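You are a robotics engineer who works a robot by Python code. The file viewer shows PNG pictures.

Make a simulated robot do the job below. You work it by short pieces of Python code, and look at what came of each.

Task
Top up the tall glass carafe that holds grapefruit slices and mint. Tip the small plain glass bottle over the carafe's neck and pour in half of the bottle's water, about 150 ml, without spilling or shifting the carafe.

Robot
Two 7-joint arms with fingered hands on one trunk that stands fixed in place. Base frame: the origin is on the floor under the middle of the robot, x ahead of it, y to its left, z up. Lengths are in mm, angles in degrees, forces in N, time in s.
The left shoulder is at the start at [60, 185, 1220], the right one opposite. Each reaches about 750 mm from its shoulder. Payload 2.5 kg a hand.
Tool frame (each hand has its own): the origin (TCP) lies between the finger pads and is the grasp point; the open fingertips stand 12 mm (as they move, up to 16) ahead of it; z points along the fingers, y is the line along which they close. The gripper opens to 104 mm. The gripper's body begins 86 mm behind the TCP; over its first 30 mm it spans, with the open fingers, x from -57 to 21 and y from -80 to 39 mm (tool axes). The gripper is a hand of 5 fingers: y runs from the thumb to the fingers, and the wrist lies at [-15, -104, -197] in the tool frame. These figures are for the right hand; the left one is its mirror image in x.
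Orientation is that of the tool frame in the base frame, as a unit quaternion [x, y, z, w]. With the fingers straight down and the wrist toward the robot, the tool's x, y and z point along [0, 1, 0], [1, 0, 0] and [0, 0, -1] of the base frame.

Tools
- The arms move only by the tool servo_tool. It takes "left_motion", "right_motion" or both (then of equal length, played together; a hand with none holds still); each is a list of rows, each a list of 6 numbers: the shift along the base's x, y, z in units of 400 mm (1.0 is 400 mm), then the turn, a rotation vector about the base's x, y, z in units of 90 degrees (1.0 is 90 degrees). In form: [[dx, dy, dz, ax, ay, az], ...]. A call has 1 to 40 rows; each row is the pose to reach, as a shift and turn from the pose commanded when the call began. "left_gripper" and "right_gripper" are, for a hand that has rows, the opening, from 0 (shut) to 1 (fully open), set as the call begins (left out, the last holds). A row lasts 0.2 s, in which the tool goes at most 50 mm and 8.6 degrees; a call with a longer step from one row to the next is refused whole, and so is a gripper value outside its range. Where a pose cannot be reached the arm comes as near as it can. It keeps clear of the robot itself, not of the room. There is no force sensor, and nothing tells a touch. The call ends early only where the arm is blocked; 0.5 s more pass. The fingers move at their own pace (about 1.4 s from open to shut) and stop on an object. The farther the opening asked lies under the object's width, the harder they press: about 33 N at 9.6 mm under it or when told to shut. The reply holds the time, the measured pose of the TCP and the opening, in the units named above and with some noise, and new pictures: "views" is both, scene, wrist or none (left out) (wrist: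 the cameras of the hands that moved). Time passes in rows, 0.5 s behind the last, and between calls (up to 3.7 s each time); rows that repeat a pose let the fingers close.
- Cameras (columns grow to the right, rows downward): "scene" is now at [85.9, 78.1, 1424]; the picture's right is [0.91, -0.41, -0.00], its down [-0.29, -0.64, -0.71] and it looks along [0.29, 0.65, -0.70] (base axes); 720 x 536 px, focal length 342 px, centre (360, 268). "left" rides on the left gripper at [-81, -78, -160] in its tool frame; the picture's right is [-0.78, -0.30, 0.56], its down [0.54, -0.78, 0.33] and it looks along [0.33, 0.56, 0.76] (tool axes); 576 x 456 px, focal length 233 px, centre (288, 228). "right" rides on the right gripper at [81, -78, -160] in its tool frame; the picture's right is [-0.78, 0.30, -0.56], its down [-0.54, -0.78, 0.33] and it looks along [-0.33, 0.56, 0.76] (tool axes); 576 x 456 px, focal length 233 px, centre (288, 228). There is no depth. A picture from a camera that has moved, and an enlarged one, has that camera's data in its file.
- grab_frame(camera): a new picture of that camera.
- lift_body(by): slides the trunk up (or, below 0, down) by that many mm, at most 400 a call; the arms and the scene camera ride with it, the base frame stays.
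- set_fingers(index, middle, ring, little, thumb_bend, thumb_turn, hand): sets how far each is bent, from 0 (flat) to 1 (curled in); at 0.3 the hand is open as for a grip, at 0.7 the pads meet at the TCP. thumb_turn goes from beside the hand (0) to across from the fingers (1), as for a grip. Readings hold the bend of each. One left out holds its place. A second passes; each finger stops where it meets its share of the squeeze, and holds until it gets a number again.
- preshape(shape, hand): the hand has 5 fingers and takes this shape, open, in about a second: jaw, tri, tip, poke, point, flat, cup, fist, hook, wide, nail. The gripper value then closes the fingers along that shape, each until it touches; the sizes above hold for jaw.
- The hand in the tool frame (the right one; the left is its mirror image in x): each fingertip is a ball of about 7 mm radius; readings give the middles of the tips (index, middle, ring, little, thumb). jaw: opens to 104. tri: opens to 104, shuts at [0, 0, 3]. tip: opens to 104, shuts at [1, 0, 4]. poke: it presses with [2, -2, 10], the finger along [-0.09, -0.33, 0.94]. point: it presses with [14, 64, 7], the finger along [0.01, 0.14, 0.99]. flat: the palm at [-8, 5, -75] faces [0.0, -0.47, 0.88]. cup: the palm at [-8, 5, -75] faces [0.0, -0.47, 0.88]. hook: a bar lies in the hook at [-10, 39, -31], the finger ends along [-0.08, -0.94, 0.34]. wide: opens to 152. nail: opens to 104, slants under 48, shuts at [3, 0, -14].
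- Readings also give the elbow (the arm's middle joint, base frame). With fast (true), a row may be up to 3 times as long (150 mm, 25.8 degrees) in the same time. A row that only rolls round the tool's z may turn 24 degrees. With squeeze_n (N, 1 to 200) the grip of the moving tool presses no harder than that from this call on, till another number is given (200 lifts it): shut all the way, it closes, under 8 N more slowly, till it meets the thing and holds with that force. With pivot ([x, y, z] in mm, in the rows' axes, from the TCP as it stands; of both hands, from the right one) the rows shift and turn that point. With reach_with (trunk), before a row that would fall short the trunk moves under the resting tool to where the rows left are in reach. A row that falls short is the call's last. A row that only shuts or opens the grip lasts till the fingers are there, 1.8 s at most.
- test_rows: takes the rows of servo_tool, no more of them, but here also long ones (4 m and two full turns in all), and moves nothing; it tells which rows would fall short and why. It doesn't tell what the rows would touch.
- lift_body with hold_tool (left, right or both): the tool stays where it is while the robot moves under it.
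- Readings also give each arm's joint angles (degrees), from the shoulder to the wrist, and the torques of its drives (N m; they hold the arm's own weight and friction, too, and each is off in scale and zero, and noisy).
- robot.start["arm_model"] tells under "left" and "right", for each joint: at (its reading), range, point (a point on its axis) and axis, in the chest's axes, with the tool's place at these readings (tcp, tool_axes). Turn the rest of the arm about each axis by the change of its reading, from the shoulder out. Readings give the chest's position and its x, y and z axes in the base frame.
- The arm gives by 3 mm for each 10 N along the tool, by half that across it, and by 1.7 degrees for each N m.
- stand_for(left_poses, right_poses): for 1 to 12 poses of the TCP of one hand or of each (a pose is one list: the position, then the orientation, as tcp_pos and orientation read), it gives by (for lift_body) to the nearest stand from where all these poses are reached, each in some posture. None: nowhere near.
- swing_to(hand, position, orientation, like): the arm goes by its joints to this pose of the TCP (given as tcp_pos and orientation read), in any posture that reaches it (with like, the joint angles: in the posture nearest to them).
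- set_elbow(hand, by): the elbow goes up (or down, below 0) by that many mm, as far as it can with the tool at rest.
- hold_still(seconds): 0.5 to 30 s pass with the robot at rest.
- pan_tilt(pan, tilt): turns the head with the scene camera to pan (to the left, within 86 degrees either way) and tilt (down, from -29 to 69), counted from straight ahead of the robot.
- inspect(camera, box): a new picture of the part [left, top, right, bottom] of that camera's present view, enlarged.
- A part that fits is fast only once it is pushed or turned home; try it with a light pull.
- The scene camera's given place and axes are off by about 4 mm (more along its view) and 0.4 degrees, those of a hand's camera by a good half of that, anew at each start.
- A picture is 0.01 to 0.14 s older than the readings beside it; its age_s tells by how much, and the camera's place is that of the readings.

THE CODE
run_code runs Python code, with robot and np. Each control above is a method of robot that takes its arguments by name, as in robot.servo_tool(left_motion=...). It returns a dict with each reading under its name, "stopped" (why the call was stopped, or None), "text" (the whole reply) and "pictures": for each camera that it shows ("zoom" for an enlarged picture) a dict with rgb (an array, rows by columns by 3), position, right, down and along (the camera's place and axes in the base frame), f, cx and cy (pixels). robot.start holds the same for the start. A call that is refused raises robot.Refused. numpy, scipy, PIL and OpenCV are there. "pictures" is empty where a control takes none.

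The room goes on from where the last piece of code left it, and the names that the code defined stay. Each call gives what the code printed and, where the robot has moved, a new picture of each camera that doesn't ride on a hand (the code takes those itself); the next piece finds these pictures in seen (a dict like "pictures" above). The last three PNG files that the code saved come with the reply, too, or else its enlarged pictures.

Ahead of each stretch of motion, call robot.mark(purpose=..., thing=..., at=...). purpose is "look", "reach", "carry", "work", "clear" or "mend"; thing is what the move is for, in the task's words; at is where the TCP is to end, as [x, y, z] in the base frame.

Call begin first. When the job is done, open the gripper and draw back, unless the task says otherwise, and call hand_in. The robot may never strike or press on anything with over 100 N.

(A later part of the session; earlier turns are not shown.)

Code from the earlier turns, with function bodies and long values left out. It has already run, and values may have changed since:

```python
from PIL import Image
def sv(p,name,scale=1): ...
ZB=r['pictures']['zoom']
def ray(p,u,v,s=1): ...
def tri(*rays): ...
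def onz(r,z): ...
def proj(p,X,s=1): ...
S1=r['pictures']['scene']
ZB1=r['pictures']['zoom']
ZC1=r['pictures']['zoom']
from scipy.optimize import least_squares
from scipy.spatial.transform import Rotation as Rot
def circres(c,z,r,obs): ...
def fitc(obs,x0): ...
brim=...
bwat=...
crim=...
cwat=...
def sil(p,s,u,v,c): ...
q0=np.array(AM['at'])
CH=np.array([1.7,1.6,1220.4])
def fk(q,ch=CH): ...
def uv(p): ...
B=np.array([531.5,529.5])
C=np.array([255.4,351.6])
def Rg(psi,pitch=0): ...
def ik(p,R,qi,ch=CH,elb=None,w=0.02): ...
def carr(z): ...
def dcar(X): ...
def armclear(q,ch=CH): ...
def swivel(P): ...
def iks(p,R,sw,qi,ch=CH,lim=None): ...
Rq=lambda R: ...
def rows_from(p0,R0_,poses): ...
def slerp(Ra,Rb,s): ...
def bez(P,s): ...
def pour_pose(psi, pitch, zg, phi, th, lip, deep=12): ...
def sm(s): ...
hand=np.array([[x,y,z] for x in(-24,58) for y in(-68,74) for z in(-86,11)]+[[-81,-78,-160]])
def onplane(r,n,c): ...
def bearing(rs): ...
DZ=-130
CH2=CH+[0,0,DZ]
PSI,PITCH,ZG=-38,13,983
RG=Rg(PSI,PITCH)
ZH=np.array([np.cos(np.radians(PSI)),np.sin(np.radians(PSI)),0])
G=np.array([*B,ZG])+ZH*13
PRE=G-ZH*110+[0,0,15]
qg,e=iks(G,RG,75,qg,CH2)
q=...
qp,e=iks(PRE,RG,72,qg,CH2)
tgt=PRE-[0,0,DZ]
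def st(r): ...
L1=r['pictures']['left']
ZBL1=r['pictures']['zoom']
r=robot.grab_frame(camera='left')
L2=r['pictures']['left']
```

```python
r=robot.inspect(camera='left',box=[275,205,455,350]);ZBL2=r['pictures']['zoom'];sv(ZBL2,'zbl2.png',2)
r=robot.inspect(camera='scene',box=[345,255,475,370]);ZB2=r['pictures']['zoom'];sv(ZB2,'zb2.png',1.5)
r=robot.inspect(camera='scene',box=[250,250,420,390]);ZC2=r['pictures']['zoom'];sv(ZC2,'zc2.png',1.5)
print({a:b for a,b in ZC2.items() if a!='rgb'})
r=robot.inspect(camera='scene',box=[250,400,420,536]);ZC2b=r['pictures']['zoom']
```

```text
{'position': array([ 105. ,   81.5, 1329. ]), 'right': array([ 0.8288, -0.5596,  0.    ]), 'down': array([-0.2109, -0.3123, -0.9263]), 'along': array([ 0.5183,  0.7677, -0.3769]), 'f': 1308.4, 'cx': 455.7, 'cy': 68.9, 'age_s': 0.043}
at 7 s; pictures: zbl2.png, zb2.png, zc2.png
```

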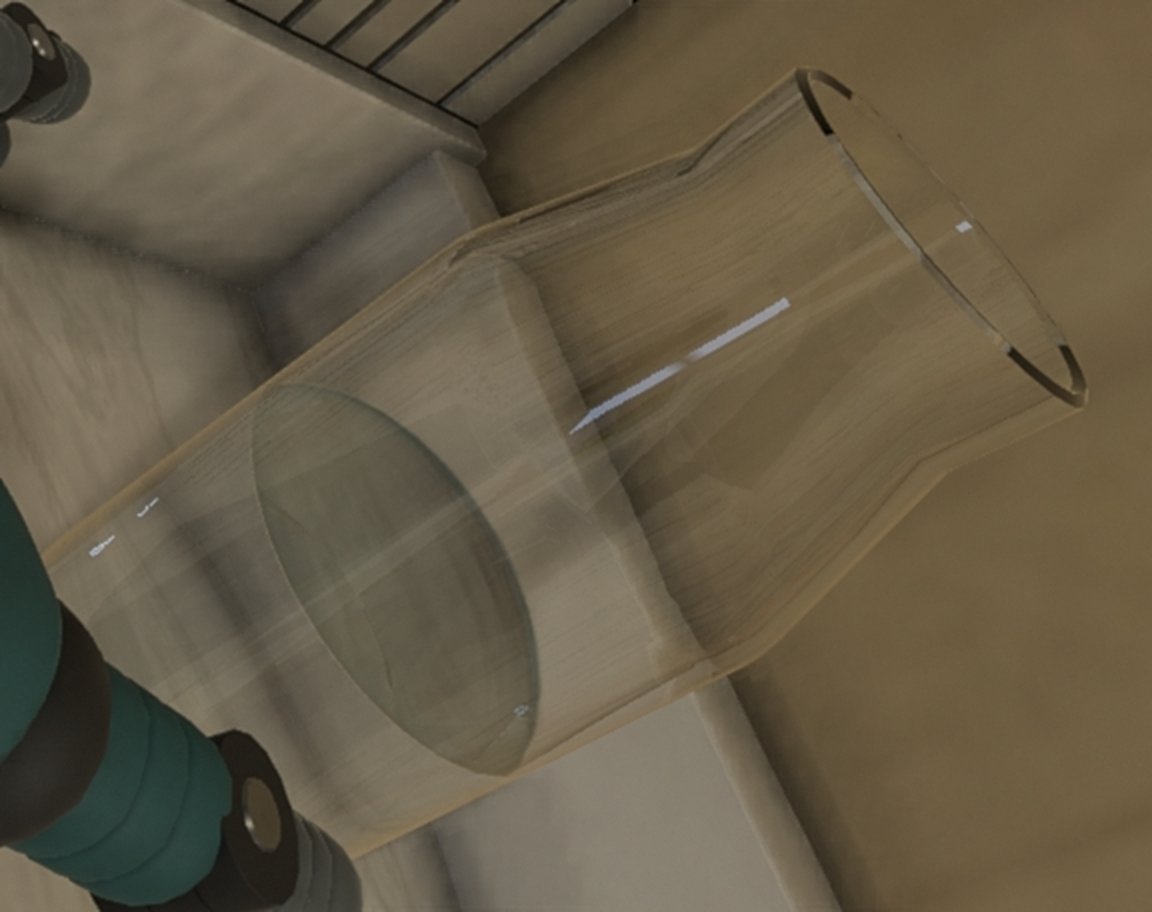

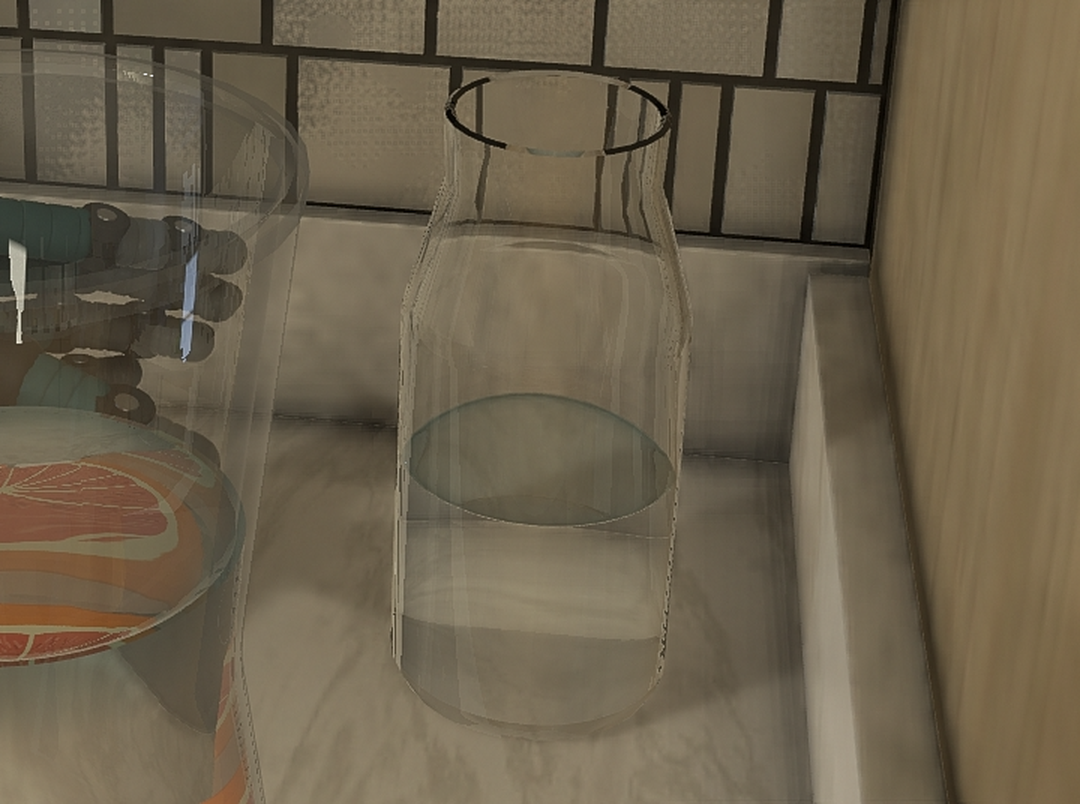

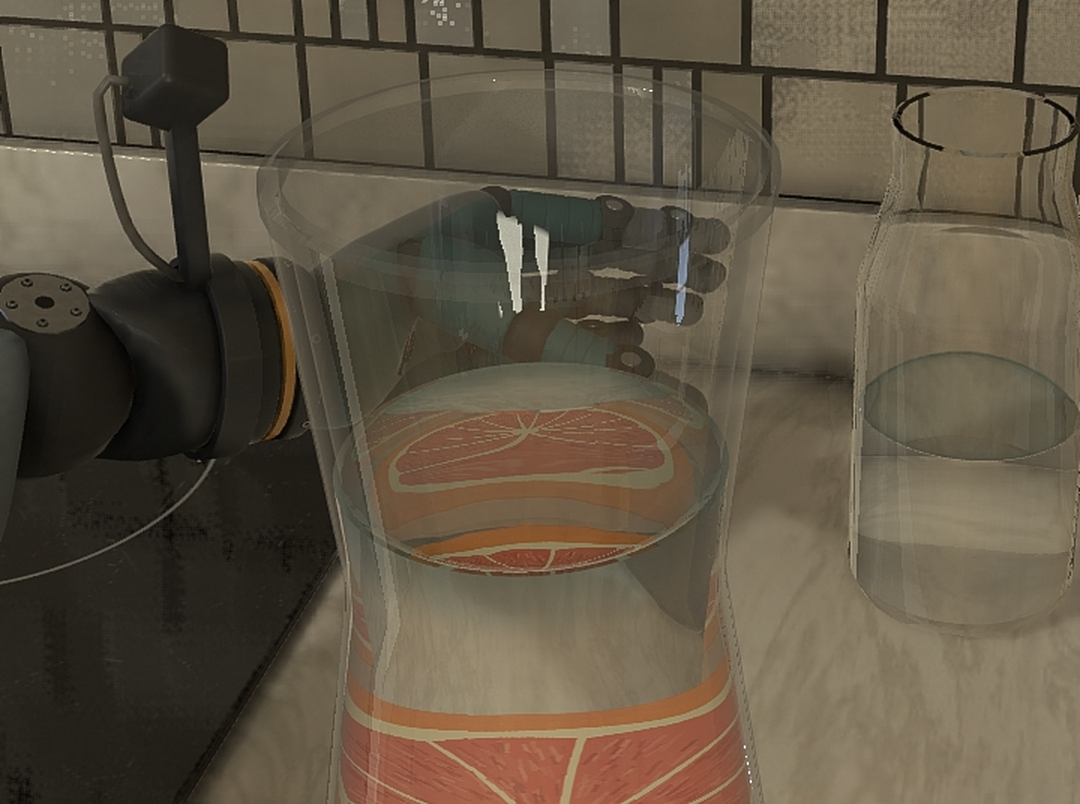

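```python
def raydist(c,z,r,obs):
    out=[];a=np.linspace(0,2*np.pi,1440);X=np.stack([c[0]+r*np.cos(a),c[1]+r*np.sin(a),z+0*a],1)
    import cv2
    for p,s,pts in obs:
        uvs=proj(p,X,s);dep=(np.array([*c,z])-p['position'])@p['along']
        cnt=uvs.astype(np.float32).reshape(-1,1,2)
        for u,v in pts:
            out.append(-cv2.pointPolygonTest(cnt,(float(u),float(v)),True)/s/p['f']*dep)
    return np.array(out)
def fit2(obs,x0):
    f=least_squares(lambda x:raydist(x[:2],x[2],x[3],obs),x0,diff_step=1e-4,x_scale=1)
    return f.x.round(1),np.abs(f.fun).max().round(1)
brimH=[(ZBL1,2,[(758,135),(715,172),(705,225),(735,335),(800,422),(860,465),(905,474),(950,445),(962,390),(948,310),(905,225),(850,172),(800,145)]),
       (ZBL2,2,[(805,68),(795,85),(825,135),(915,260),(1005,355),(1060,400),(1086,402),(1072,350),(970,218),(852,92)])]
brimS=[(ZB2,1.5,[(444,110),(460,88),(560,70),(640,86),(672,118),(650,144),(560,157),(470,140)])]
print('rim hand',fit2(brimH,[531,529,1073,31]));print('rim all',fit2(brimH+brimS+brim,[531,529,1073,31]))
bwH=[(ZBL1,2,[(305,510),(325,590),(380,680),(450,733),(500,743),(555,725),(587,650)]),
     (ZBL2,2,[(285,385),(252,440),(270,545),(330,655),(420,745),(500,776),(535,735),(538,660),(505,555),(440,460),(350,398)])]
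bwS=[(ZB2,1.5,[(410,465),(450,506),(550,526),(640,507),(672,480),(630,420),(530,393),(450,410)])]
print('wat hand',fit2(bwH,[531,529,964,39]));print('wat all',fit2(bwH+bwS+bwat,[531,529,964,39]))
cw2=[(ZC2,1.5,[(333,475),(365,412),(440,375),(530,362),(630,377),(700,417),(728,465),(700,520),(620,563),(520,576),(420,562),(355,522)])]
cr2=[(ZC2,1.5,[(256,185),(300,120),(400,82),(530,68),(660,84),(745,120),(781,175)])]
print('cwat',fit2(cw2+cwat,[255,351,1131,36]),fit2(cw2+cwat[:1],[255,351,1131,36]));print('crim',fit2(cr2+crim,[255,351,1191,45]),fit2(cr2+crim[:1],[255,351,1191,45]))
c=fit2(brimH+brimS+brim,[531,529,1073,31])[0][:2]
for u,v in [(795,72),(700,147),(580,190),(460,238),(270,380),(50,548),(1087,405),(950,470),(770,648),(700,688),(510,777),(360,858)]: print((u,v),sil(ZBL2,2,u,v,c))
print('strip bottom',tri(ray(ZB,741,455,1.5),ray(ZB1,808,403,1.5),ray(ZB2,790,462,1.5),ray(ZBL2,247,290,2)))
print('hob corner',tri(ray(S1,323,352),ray(L2,243,373,2),ray(ZC1,443,12,1.5)))
bb=[(ZBL1,2,[(128,640),(140,720),(180,783),(240,826)]),(ZB2,1.5,[(470,730),(530,741),(590,733)]),(ZB1,1.5,[(480,764),(530,770),(590,760)])]
for z in (880,884,888,892):print(z,(raydist(c,z,35,bb)+35).round(1))
```

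```text
rim hand (array([ 529.5,  525.3, 1076.5,   30.4]), np.float64(0.9))
rim all (array([ 527.6,  526.6, 1076.9,   30.6]), np.float64(1.7))
wat hand (array([526.3, 525.3, 970.5,  37. ]), np.float64(1.9))
wat all (array([527.5, 525.2, 968.8,  38. ]), np.float64(3.2))
cwat (array([ 255.5,  352.3, 1132.4,   35.8]), np.float64(1.9)) (array([ 253. ,  349.3, 1135.4,   35.5]), np.float64(1.4))
crim (array([ 254.6,  351.1, 1192.9,   44.5]), np.float64(1.9)) (array([ 252.7,  349.1, 1194.3,   44.1]), np.float64(0.9))
(795, 72) (28.7, 1075.9)
(700, 147) (27.8, 1058.0)
(580, 190) (33.3, 1039.0)
(460, 238) (38.7, 1017.7)
(270, 380) (38.7, 970.5)
(50, 548) (38.0, 902.7)
(1087, 405) (-30.9, 1077.3)
(950, 470) (-30.1, 1057.5)
(770, 648) (-40.4, 1020.7)
(700, 688) (-41.1, 1007.4)
(510, 777) (-40.5, 969.1)
(360, 858) (-41.5, 933.2)
strip bottom (array([679.1, 560.8, 898.2]), [0.3, 0.5, 0.3, 0.8])
hob corner (array([449.7, 763.3, 911.2]), [2.9, 3.2, 1.7])
880 [26.8 25.  24.9 30.3 24.7 23.4 24.5 26.2 25.3 27.2]
884 [28.6 27.5 27.3 31.3 27.8 26.8 27.4 29.3 28.6 29.8]
888 [30.5 29.9 29.8 32.6 31.  30.3 30.5 32.4 31.8 32.5]
892 [32.4 32.4 32.2 34.2 34.2 33.7 33.6 35.5 35.  35.3]
at 7 s; pictures: none, as the robot has not moved
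```

```python
B=np.array([527.5,525.3]);ZRIM=1076.7;ZG=988;C=np.array([253.8,350.3]);CRIM=1193.5
G=np.array([*B,ZG])+ZH*13
cmd_p=PRE.copy();cmd_R=RG.copy()
last=robot.grab_frame(camera='left')
def go(poses,**kw):
    global cmd_p,cmd_R
    r=robot.servo_tool(left_motion=rows_from(cmd_p,cmd_R,poses),**kw)
    cmd_p,cmd_R=np.array(poses[-1][0],float),poses[-1][1].copy()
    st(r)
    Rm=Rot.from_quat(r['left_orientation']).as_matrix()
    print(' err',(np.array(r['left_tcp_pos'])-cmd_p).round(1),np.degrees(Rot.from_matrix(Rm@cmd_R.T).as_rotvec()).round(2))
    return r
ctrl=[PRE,G-ZH*85+[0,0,6],G-ZH*50,G]
poses=[(bez(ctrl,s),RG) for s in (0.1,0.28,0.48,0.68,0.85,0.96,1.0)]
robot.mark(purpose='reach',thing='small plain glass bottle',at=G.round().tolist())
r=go(poses,views='wrist')
L3=r['pictures']['left'];sv(L3,'l3.png',2)
```

```text
t 8.6 stopped None tcp [536.8, 517.8, 989.1] [0.255, 0.741, -0.201, 0.588] open 103.7
 q [  2.4  76.1   2.6  70.3 137.2 -22.3  18. ] tau [6.46, 10.18, 4.18, 1.75, 0.29, 0.3, -0.08] elbow [ 376.  259. 1027.] sw 78 clear 76 chest [   3.4    4.1 1089.3]
 err [-0.9  0.5  1.1] [0.2  0.07 0.11]
at 9 s; pictures: scene, l3.png
```

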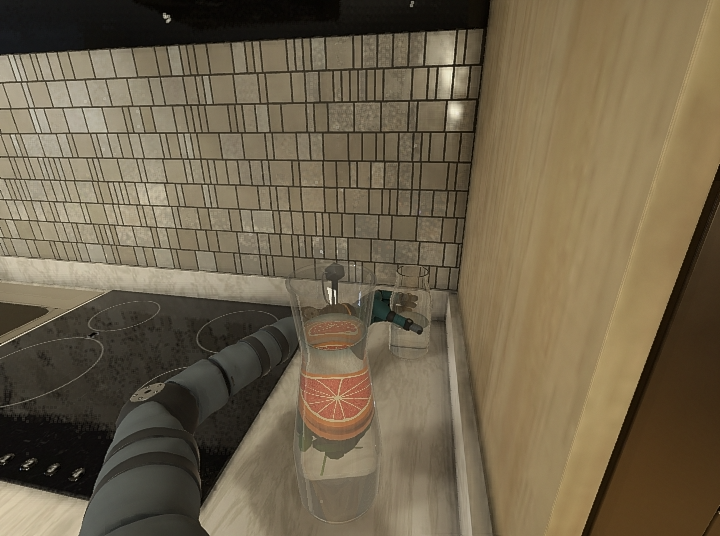

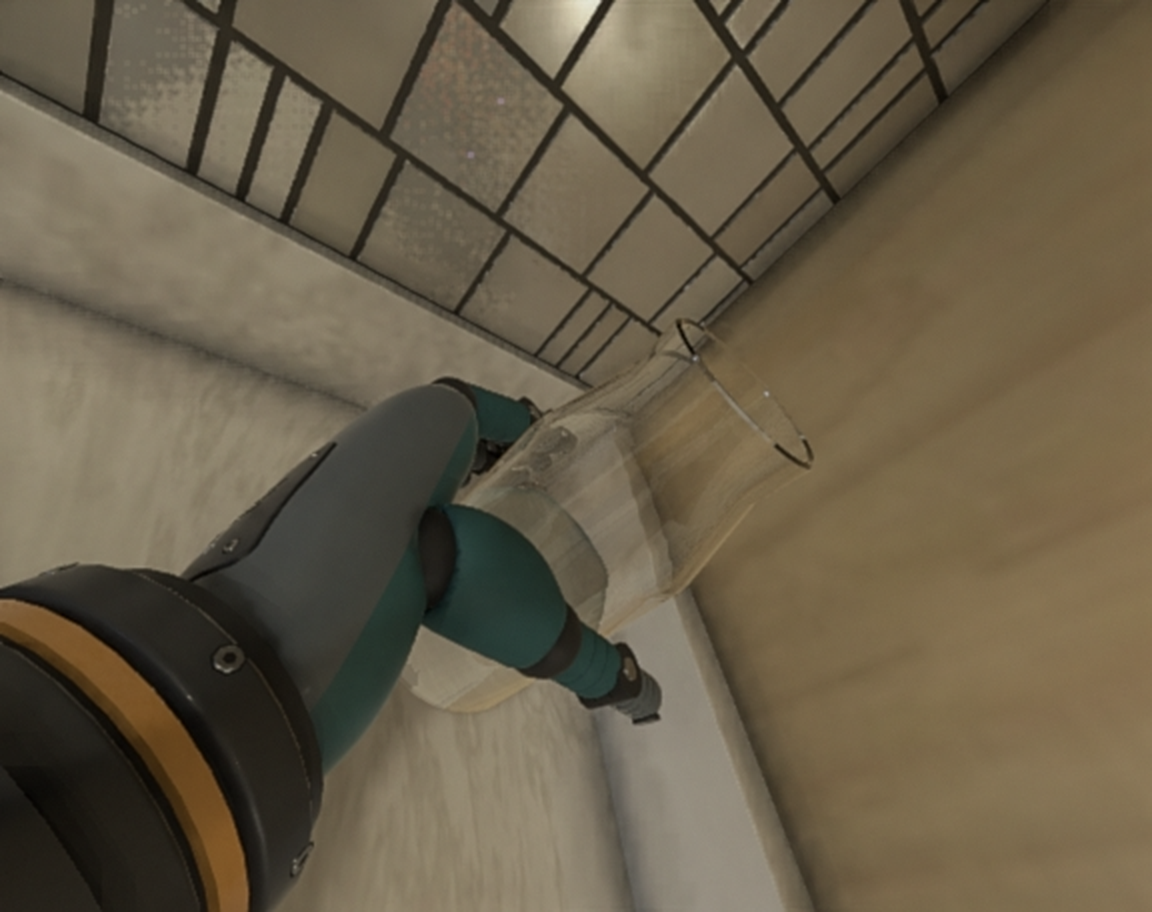

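```python
from PIL import ImageDraw
def overlay(p,s,curves,name):
    im=Image.fromarray(np.asarray(p['rgb']).astype('uint8'));im=im.resize((int(im.width*s),int(im.height*s)),Image.LANCZOS);d=ImageDraw.Draw(im)
    for X,col in curves:
        for u,v in proj(p,X,s):d.ellipse([u-1,v-1,u+1,v+1],fill=col)
    im.save(name)
def circ(c,r,R=np.eye(3),n=60):
    a=np.linspace(0,2*np.pi,n,endpoint=False);return np.array(c)+np.stack([r*np.cos(a),r*np.sin(a),0*a],1)@R.T
r=robot.inspect(camera='left',box=[190,145,440,365]);ZBL3=r['pictures']['zoom']
overlay(ZBL3,2,[(circ([*B,ZRIM],30),'red'),(circ([*B,1018],39.8),'blue'),(circ([*B,969],38),'lime'),(circ([*B,904],39.8),'blue')],'o.png')
r=robot.inspect(camera='scene',box=[345,255,475,370]);ZB3=r['pictures']['zoom'];sv(ZB3,'zb3.png',1.5)
```

```text
at 9 s; pictures: o.png, zb3.png
```

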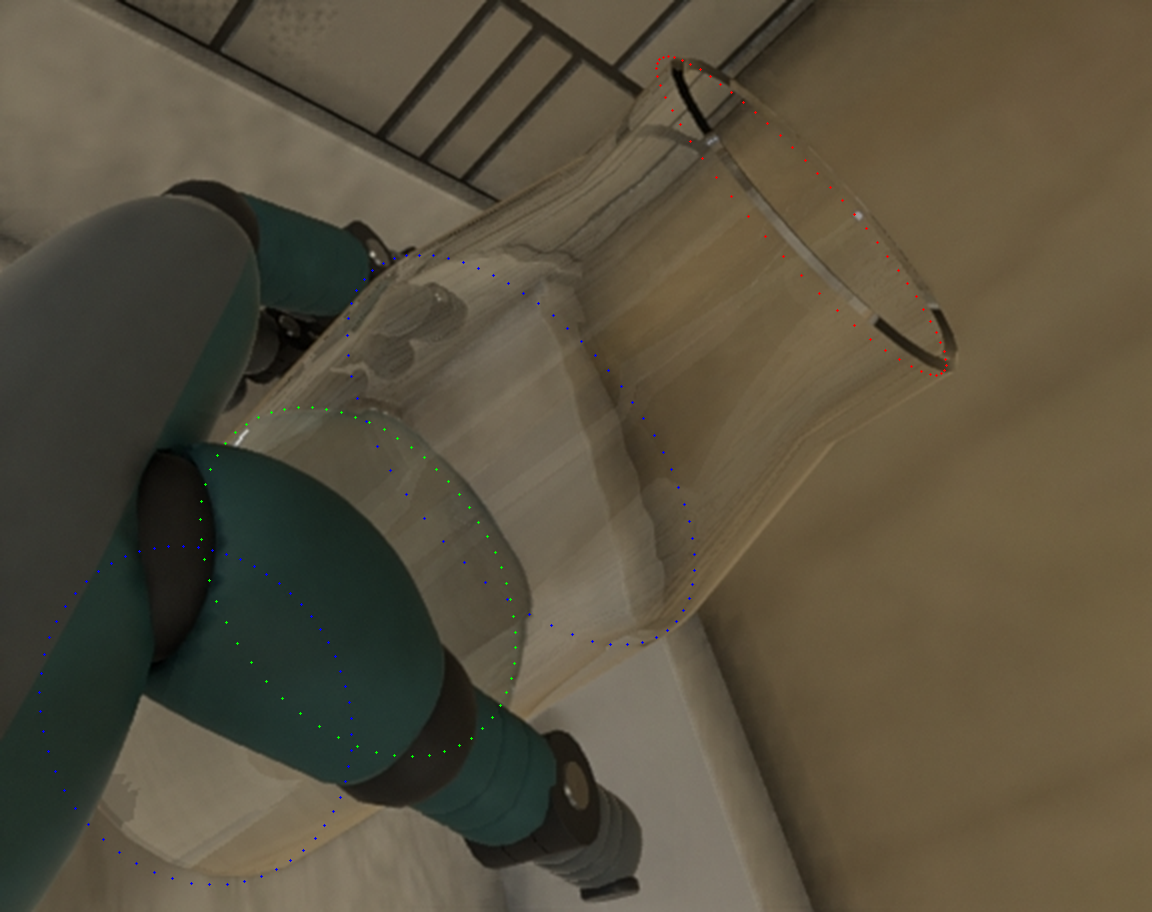

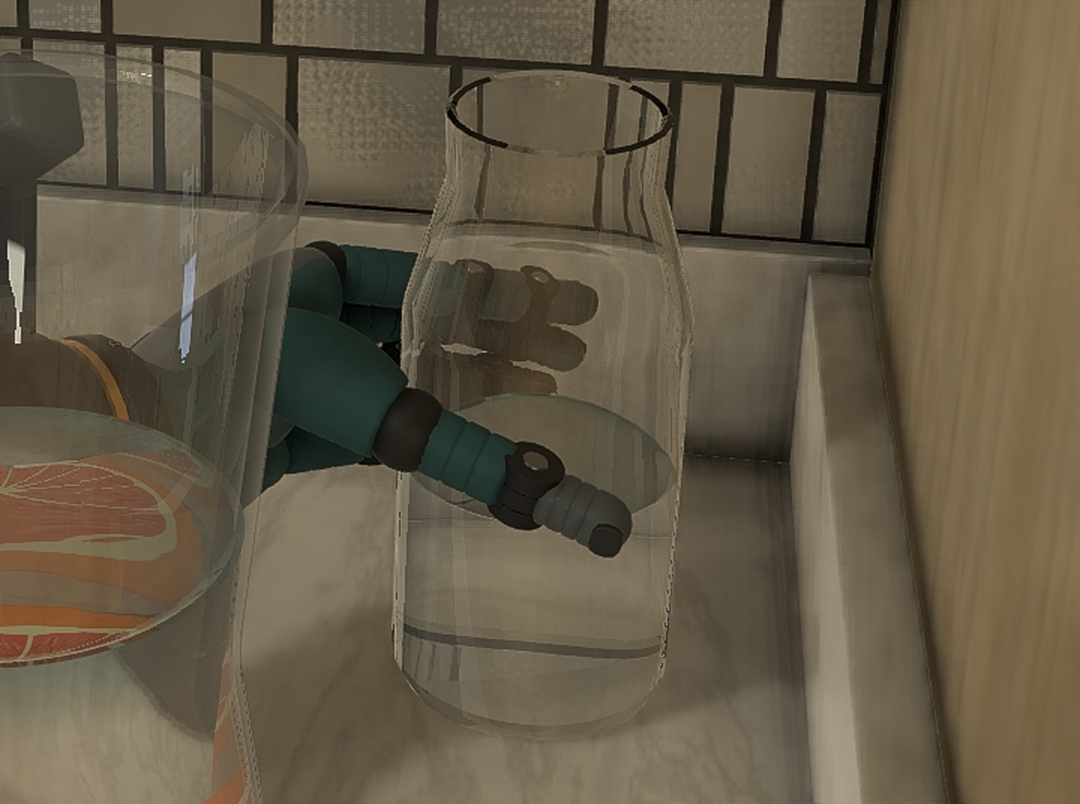

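```python
r=go([(G,RG)],left_gripper=0,squeeze_n=30)
print(r['left_bend'],r['left_fingertips'])
r=robot.inspect(camera='left',box=[190,145,440,365]);ZBL4=r['pictures']['zoom']
overlay(ZBL4,2,[(circ([*B,ZRIM],30),'red'),(circ([*B,1018],39.8),'blue'),(circ([*B,969],38),'lime'),(circ([*B,904],39.8),'blue')],'o.png')
r=robot.inspect(camera='scene',box=[345,255,475,370]);ZB4=r['pictures']['zoom'];sv(ZB4,'zb4.png',1.5)
```

```text
t 11.1 stopped None tcp [537.0, 516.2, 989.1] [0.256, 0.74, -0.2, 0.589] open 68.0
 q [  2.3  75.6   3.1  70.1 137.1 -22.5  17.3] tau [5.2, 9.57, 4.22, 0.38, 0.27, 0.6, -0.03] elbow [ 375.  257. 1024.] sw 77 clear 75 chest [   3.     3.5 1090.6]
 err [-0.7 -1.1  1.1] [ 0.3  -0.14  0.09]
[0.34, 0.4, 0.4, 0.41, 0.52, 0.99] [[-6.3, 52.9, 3.9], [10.4, 46.5, 4.3], [27.6, 46.8, 1.0], [42.4, 45.9, -13.6], [-0.4, -40.8, 3.5]]
at 11 s; pictures: scene, o.png, zb4.png
```

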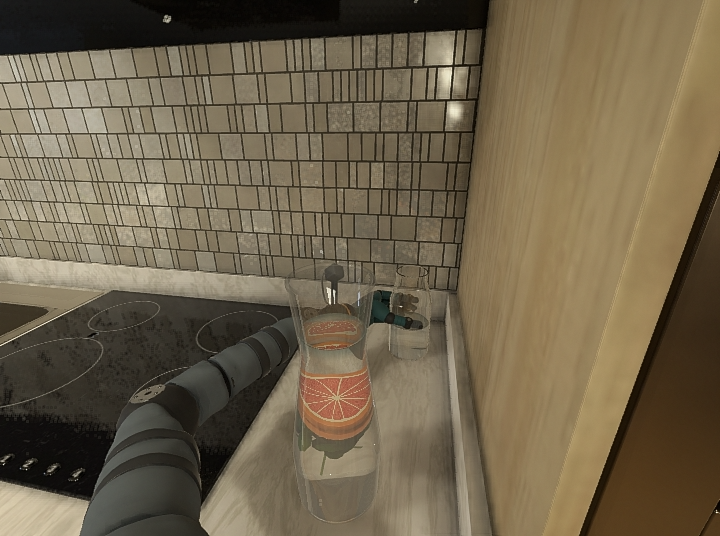

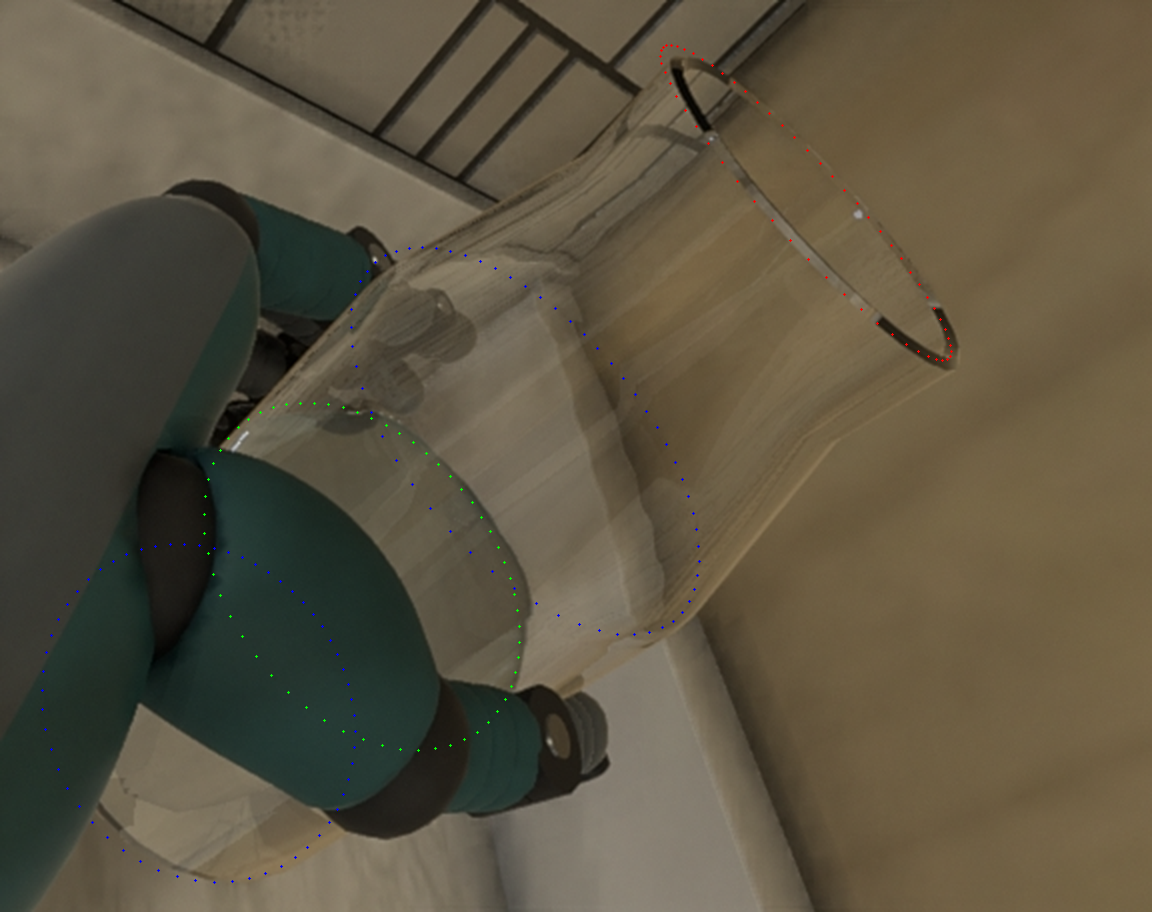

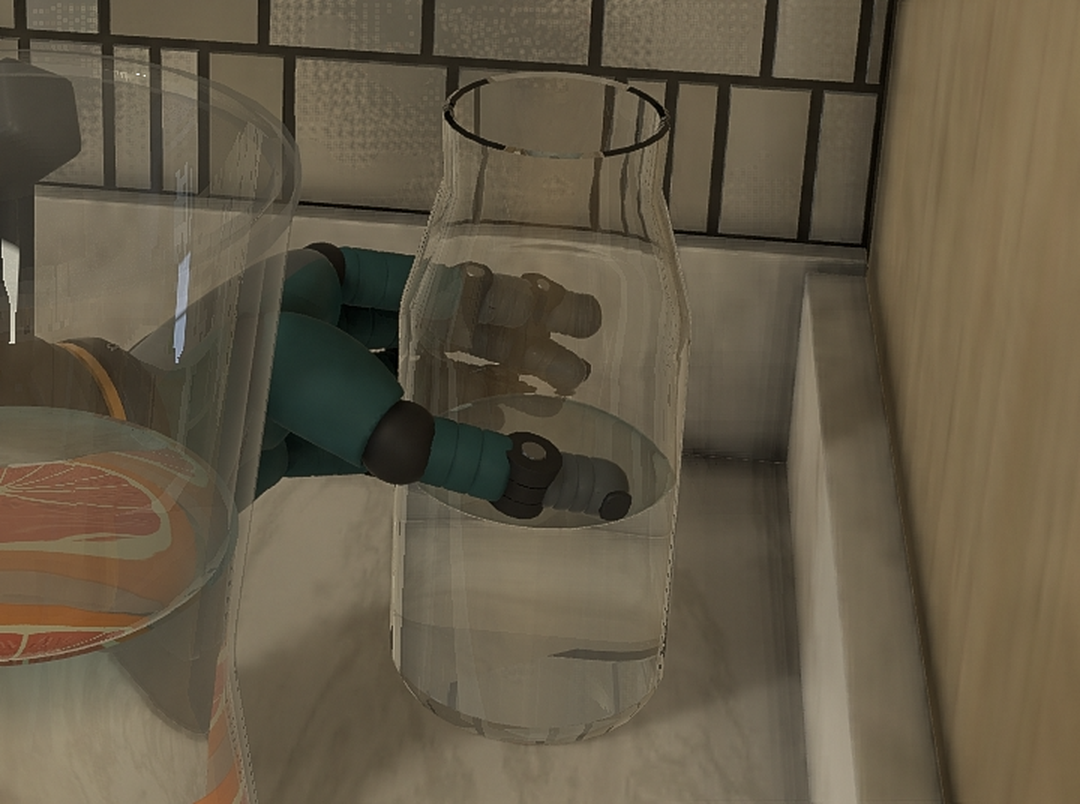

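```python
Pg=np.array([537.0,516.2,989.1]);Rgm=Rot.from_quat([0.256,0.74,-0.2,0.589]).as_matrix()
zs=np.linspace(902,1077,351);rin=np.interp(zs,[902,906,1018,1058,1077],[35,37.8,37.8,27.2,27.9])
def Vret(th,head=0):
    t=np.radians(th)
    # level: z*cos - x*sin <= lipz*cos - rl*sin + head
    x0=((zs-1077)*np.cos(t)+rin[-1]*np.sin(t)-head)/np.sin(t)
    u=np.clip(x0/rin,-1,1);A=rin**2*(np.arccos(u)-u*np.sqrt(1-u*u))
    return np.trapezoid(A,zs)/1000 if hasattr(np,'trapezoid') else np.trapz(A,zs)/1000
print('full to 969',np.sum(np.pi*rin[zs<969]**2)*0.5/1000)
for th in range(66,92,2):print(th,round(Vret(th)),round(Vret(th,2)),round(Vret(th,4)))
# carafe volume above the start level
zc=np.linspace(1134,1193.5,120);rc=np.interp(zc,[1134,1193.5],[35.5,41.5]);Vc=np.cumsum(np.pi*rc**2)*(zc[1]-zc[0])/1000
print([(v,round(float(np.interp(v,Vc,zc)),1)) for v in (50,100,125,150,175,200)],Vc[-1])
```

```text
full to 969 299.2948040105559
66 473 491 509
68 445 465 484
70 412 433 454
72 374 397 419
74 335 358 381
76 294 317 341
78 254 277 300
80 215 237 260
82 176 198 220
84 140 160 182
86 105 124 145
88 73 91 110
90 45 60 78
[(50, 1145.7), (100, 1157.2), (125, 1162.6), (150, 1168.0), (175, 1173.1), (200, 1178.2)] 279.9725333024299
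at 11 s; pictures: none, as the robot has not moved
```

```python
PHI=PSI-80;D=np.array([np.cos(np.radians(PHI)),np.sin(np.radians(PHI)),0]);TAX=np.cross([0,0,1],D)
Bg=np.array([527.5,524.4])
LIP0=np.array([*Bg,1077.])+D*29.5-Pg      # lip from TCP, upright, base axes
def Rt(th):return Rot.from_rotvec(TAX*np.radians(th)).as_matrix()
def pose_lip(th,back,up,side=0):
    lip=np.array([*C,CRIM+up])-D*back+TAX*side
    return lip-Rt(th)@LIP0,Rt(th)@RG
bz=np.linspace(898,1077,25);bro=np.interp(bz,[898,904,1018,1058,1077],[36,40,40,29.3,30])
BOT=np.concatenate([circ([*Bg,z],r_,n=36) for z,r_ in zip(bz,bro)])-Pg
HANDP=np.array([[x,y,z] for x in(-24,0,20,58) for y in(-62,-30,0,62) for z in(-130,-86,-40,11)]+[[-81+a,-78+b,-160+c] for a in(-20,20) for b in(-20,20) for c in(-20,20)])
def carr(z):return np.interp(z,[898,980,1040,1112,1193.5],[52,53,45,36,44.5])
def dcar(X):
    X=np.atleast_2d(X);zs=np.linspace(898,1193.5,80)
    rho=np.hypot(X[:,0]-C[0],X[:,1]-C[1])
    return np.sqrt(np.maximum(rho[:,None]-carr(zs)[None],0)**2+(X[:,2][:,None]-zs[None])**2).min(1)
def clr(p,R):
    Rr=R@RG.T;Xb=BOT@Rr.T+p;Xh=HANDP@R.T+p
    return round(dcar(Xb).min()),round(dcar(Xh).min()),uv(Xb)[:,1].min(),Xb[:,2].min().round()
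def counterclear(q,ch):
    P=fk(q,ch)[2];pts=np.array([P[a]+(P[a+1]-P[a])*s for a in range(1,6) for s in np.linspace(0,1,6)])
    k=uv(pts);return round(np.hypot(np.maximum(270-k[:,0],0),np.maximum(k[:,2]-920,0)).min()-48)
pA,RA=pose_lip(58,24,46)
ctrlA=[G,G+[-5,8,120],pA-D*70+[0,0,10],pA]
N=24
def ease(s):return 0.5-0.5*np.cos(np.pi*s)
pathA=[]
for i in range(1,N+1):
    s=ease(i/N);th=58*sm(np.clip((i/N-0.25)/0.75,0,1))
    pathA.append((bez(ctrlA,s),Rt(th)@RG,th))
prev=G
qs={sw:np.array([2.3,75.6,3.1,70.1,137.1,-22.5,17.3]) for sw in(25,50,70)}
for i,(p,R,th) in enumerate(pathA):
    o=''
    for sw in qs:
        qs[sw],e=iks(p,R,77+(sw-77)*min(1,(i+1)/14),qs[sw],CH2);o+=f' | sw{sw} car{armclear(qs[sw],CH2):.0f} ctr{counterclear(qs[sw],CH2)} e{e:.0f}'
    if i%2: print(i+1,uv(p),round(th),'step',round(np.linalg.norm(p-prev)),clr(p,R),o)
    prev=p
print(qs)
pourkeys=[(58,24,46),(64,21,36),(70,18,27),(76,17,21),(80,17,19),(85,17,17)]
for k in pourkeys:print(k,clr(*pose_lip(*k)))
allp=[(p,R) for p,R,_ in pathA]+[pose_lip(*k) for k in pourkeys[1:]]+[pose_lip(89,17,17)]
print(robot.test_rows(left_motion=rows_from(cmd_p,cmd_R,allp))['text'])
```

```text
2 [746. -14. 994.] 0 step 5 (233, 168, np.float64(-41.0), np.float64(903.0))  | sw25 car71 ctr42 e0 | sw50 car73 ctr46 e0 | sw70 car75 ctr46 e0
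4 [ 745.  -11. 1012.] 0 step 11 (231, 167, np.float64(-39.0), np.float64(921.0))  | sw25 car69 ctr36 e0 | sw50 car75 ctr51 e0 | sw70 car79 ctr63 e0
6 [ 738.   -4. 1040.] 0 step 16 (223, 159, np.float64(-32.0), np.float64(949.0))  | sw25 car72 ctr32 e0 | sw50 car81 ctr54 e0 | sw70 car86 ctr74 e0
8 [ 724.    9. 1076.] 2 step 21 (210, 141, np.float64(-19.0), np.float64(983.0))  | sw25 car77 ctr29 e0 | sw50 car90 ctr59 e0 | sw70 car96 ctr86 e0
10 [ 700.   27. 1114.] 7 step 25 (189, 119, np.float64(-1.0), np.float64(1019.0))  | sw25 car85 ctr23 e0 | sw50 car101 ctr60 e0 | sw70 car106 ctr96 e0
12 [ 668.   49. 1151.] 15 step 27 (149, 96, np.float64(19.0), np.float64(1054.0))  | sw25 car95 ctr16 e0 | sw50 car104 ctr59 e0 | sw70 car104 ctr96 e3
14 [ 633.   69. 1181.] 24 step 24 (111, 85, np.float64(38.0), np.float64(1084.0))  | sw25 car92 ctr7 e0 | sw50 car92 ctr54 e0 | sw70 car92 ctr87 e7
16 [ 599.   83. 1201.] 34 step 20 (79, 61, np.float64(52.0), np.float64(1107.0))  | sw25 car86 ctr5 e0 | sw50 car86 ctr54 e0 | sw70 car86 ctr78 e11
18 [ 572.   91. 1212.] 43 step 14 (55, 41, np.float64(56.0), np.float64(1123.0))  | sw25 car84 ctr0 e0 | sw50 car84 ctr50 e0 | sw70 car83 ctr73 e12
20 [ 553.   92. 1216.] 51 step 9 (37, 29, np.float64(55.0), np.float64(1133.0))  | sw25 car81 ctr-8 e0 | sw50 car81 ctr47 e0 | sw70 car81 ctr72 e12
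22 [ 542.   90. 1216.] 56 step 5 (26, 22, np.float64(52.0), np.float64(1138.0))  | sw25 car79 ctr-14 e0 | sw50 car79 ctr45 e0 | sw70 car78 ctr72 e12
24 [ 539.   89. 1216.] 58 step 1 (22, 21, np.float64(51.0), np.float64(1139.0))  | sw25 car78 ctr-16 e0 | sw50 car78 ctr44 e0 | sw70 car77 ctr72 e11
{25: array([-22.86448897,  51.7885348 ,  88.32863271, 114.52031488, 104.88369717, -51.13961467,  10.88434687]), 50: array([-55.55804334,  50.3419943 ,  99.53928854, 114.51923551, 128.85111268, -31.82689823,  -3.73874912]), 70: array([-66.        ,  48.86680886, 102.10583744, 114.67627889, 143.36800495, -26.24295064, -15.56555221])}
(58, 24, 46) (22, 21, np.float64(51.0), np.float64(1139.0))
(64, 21, 36) (17, 23, np.float64(49.0), np.float64(1145.0))
(70, 18, 27) (12, 26, np.float64(48.0), np.float64(1152.0))
(76, 17, 21) (11, 29, np.float64(47.0), np.float64(1163.0))
(80, 17, 19) (11, 31, np.float64(46.0), np.float64(1172.0))
(85, 17, 17) (12, 34, np.float64(45.0), np.float64(1185.0))
every row is in reach
left fingertips at the last pose, as now bent (base frame): [[325.0, 427.0, 1287.0], [328.0, 444.0, 1281.0], [330.0, 461.0, 1283.0], [319.0, 479.0, 1284.0], [310.0, 439.0, 1195.0]]
at 11 s; pictures: scene
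```

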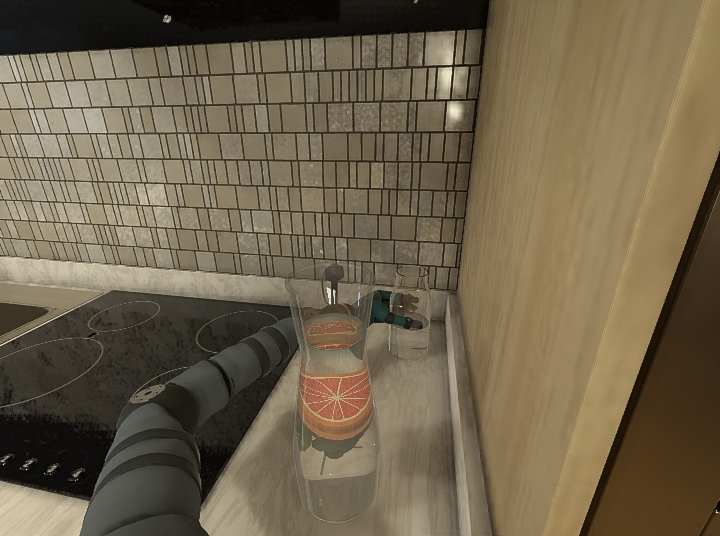

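```python
def carry(u):
    return bez(ctrlA,ease(u)),Rt(58*sm(np.clip((u-0.25)/0.75,0,1)))@RG
UA=0.62
us=[UA*(i/17 if i<12 else 12/17+ (5/17)*np.sin((i-12)/8*np.pi/2)) for i in range(1,21)]
poses=[carry(u) for u in us]
print([round(np.linalg.norm(b[0]-a[0])) for a,b in zip([(G,RG)]+poses,poses)])
robot.mark(purpose='carry',thing='small plain glass bottle, to the neck of the carafe',at=pA.round().tolist())
r=go(poses)
print(r['left_bend'],r['left_fingertips']);rA=r
r=robot.inspect(camera='left',box=[190,145,440,365]);ZBL5=r['pictures']['zoom']
def botcurves(r):
    p=np.array(r['left_tcp_pos']);Rr=Rot.from_quat(r['left_orientation']).as_matrix()@Rgm.T
    return [((circ([*Bg,z],rr)-Pg)@Rr.T+p,col) for z,rr,col in [(1077,30,'red'),(1018,39.8,'blue'),(904,39.8,'blue')]]
overlay(ZBL5,2,botcurves(rA),'o.png')
```

```text
[1, 4, 6, 8, 10, 13, 15, 17, 19, 20, 22, 23, 23, 22, 20, 17, 13, 9, 5, 2]
t 16.0 stopped None tcp [381.5, 491.4, 1189.8] [0.397, 0.695, -0.007, 0.599] open 68.5
 q [-24.   62.6  79.3 101.6  95.1 -53.1  38.7] tau [4.59, 10.9, 4.8, 2.02, 0.74, 2.59, 0.0] elbow [320. 293. 991.] sw 35 clear 87 chest [   3.3    3.5 1090.7]
 err [-1.6  1.  -1. ] [-0.01  0.25  0.13]
[0.33, 0.41, 0.41, 0.42, 0.53, 0.99] [[-6.1, 54.1, 3.9], [11.5, 45.4, 4.1], [27.9, 44.8, 1.6], [43.5, 45.1, -13.4], [-0.4, -40.8, 3.5]]
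at 16 s; pictures: scene, o.png
```

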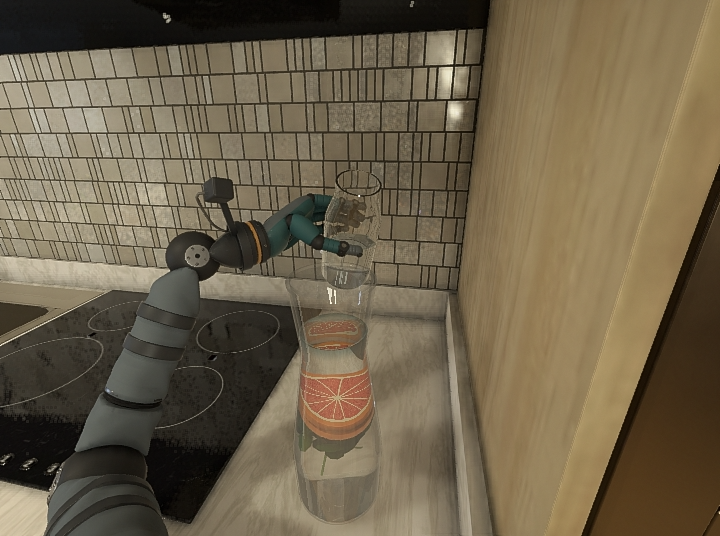

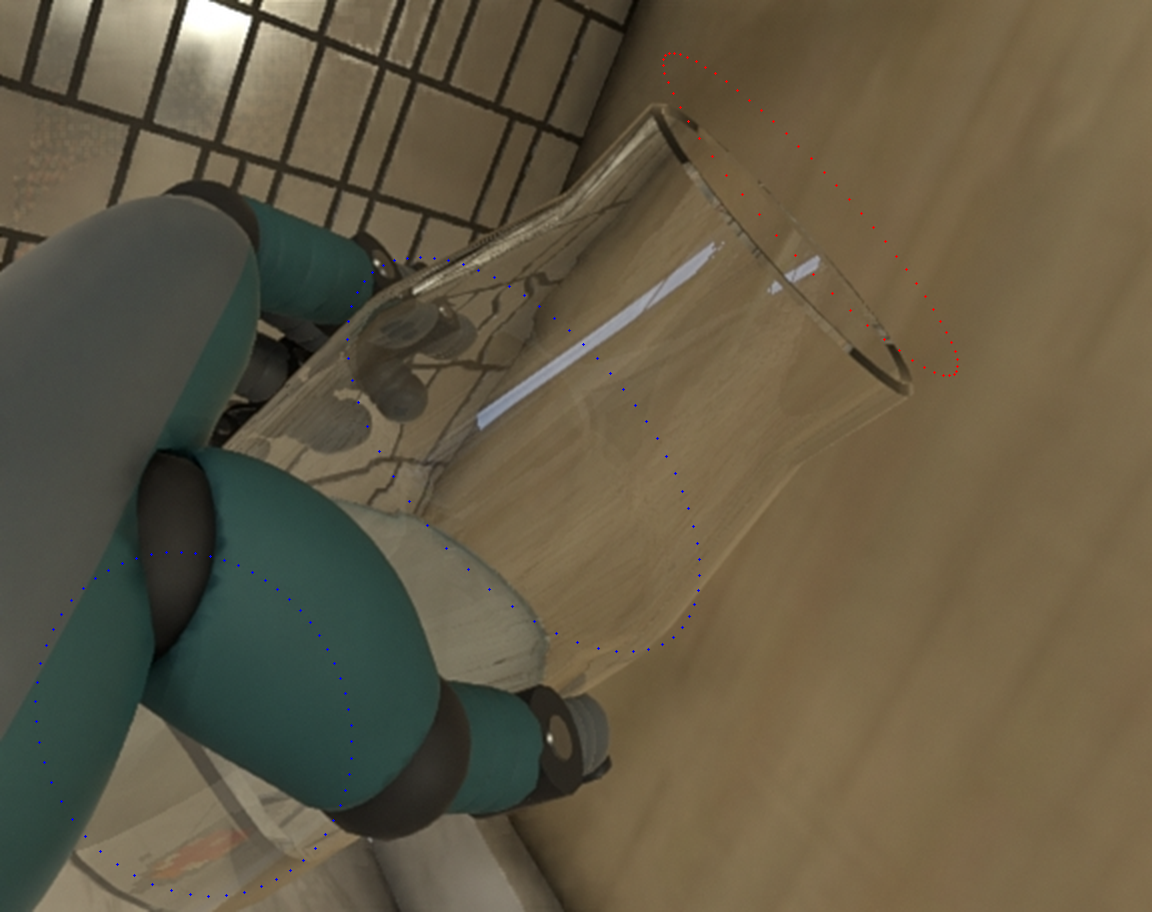

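```python
r=robot.inspect(camera='scene',box=[270,160,440,300]);ZB5=r['pictures']['zoom'];sv(ZB5,'zb5.png',1.5)
overlay(ZB5,1.5,botcurves(rA),'o2.png')
r=robot.inspect(camera='left',box=[150,150,440,400]);ZBL5b=r['pictures']['zoom'];sv(ZBL5b,'zbl5.png',2)
```

```text
at 16 s; pictures: zb5.png, o2.png, zbl5.png
```

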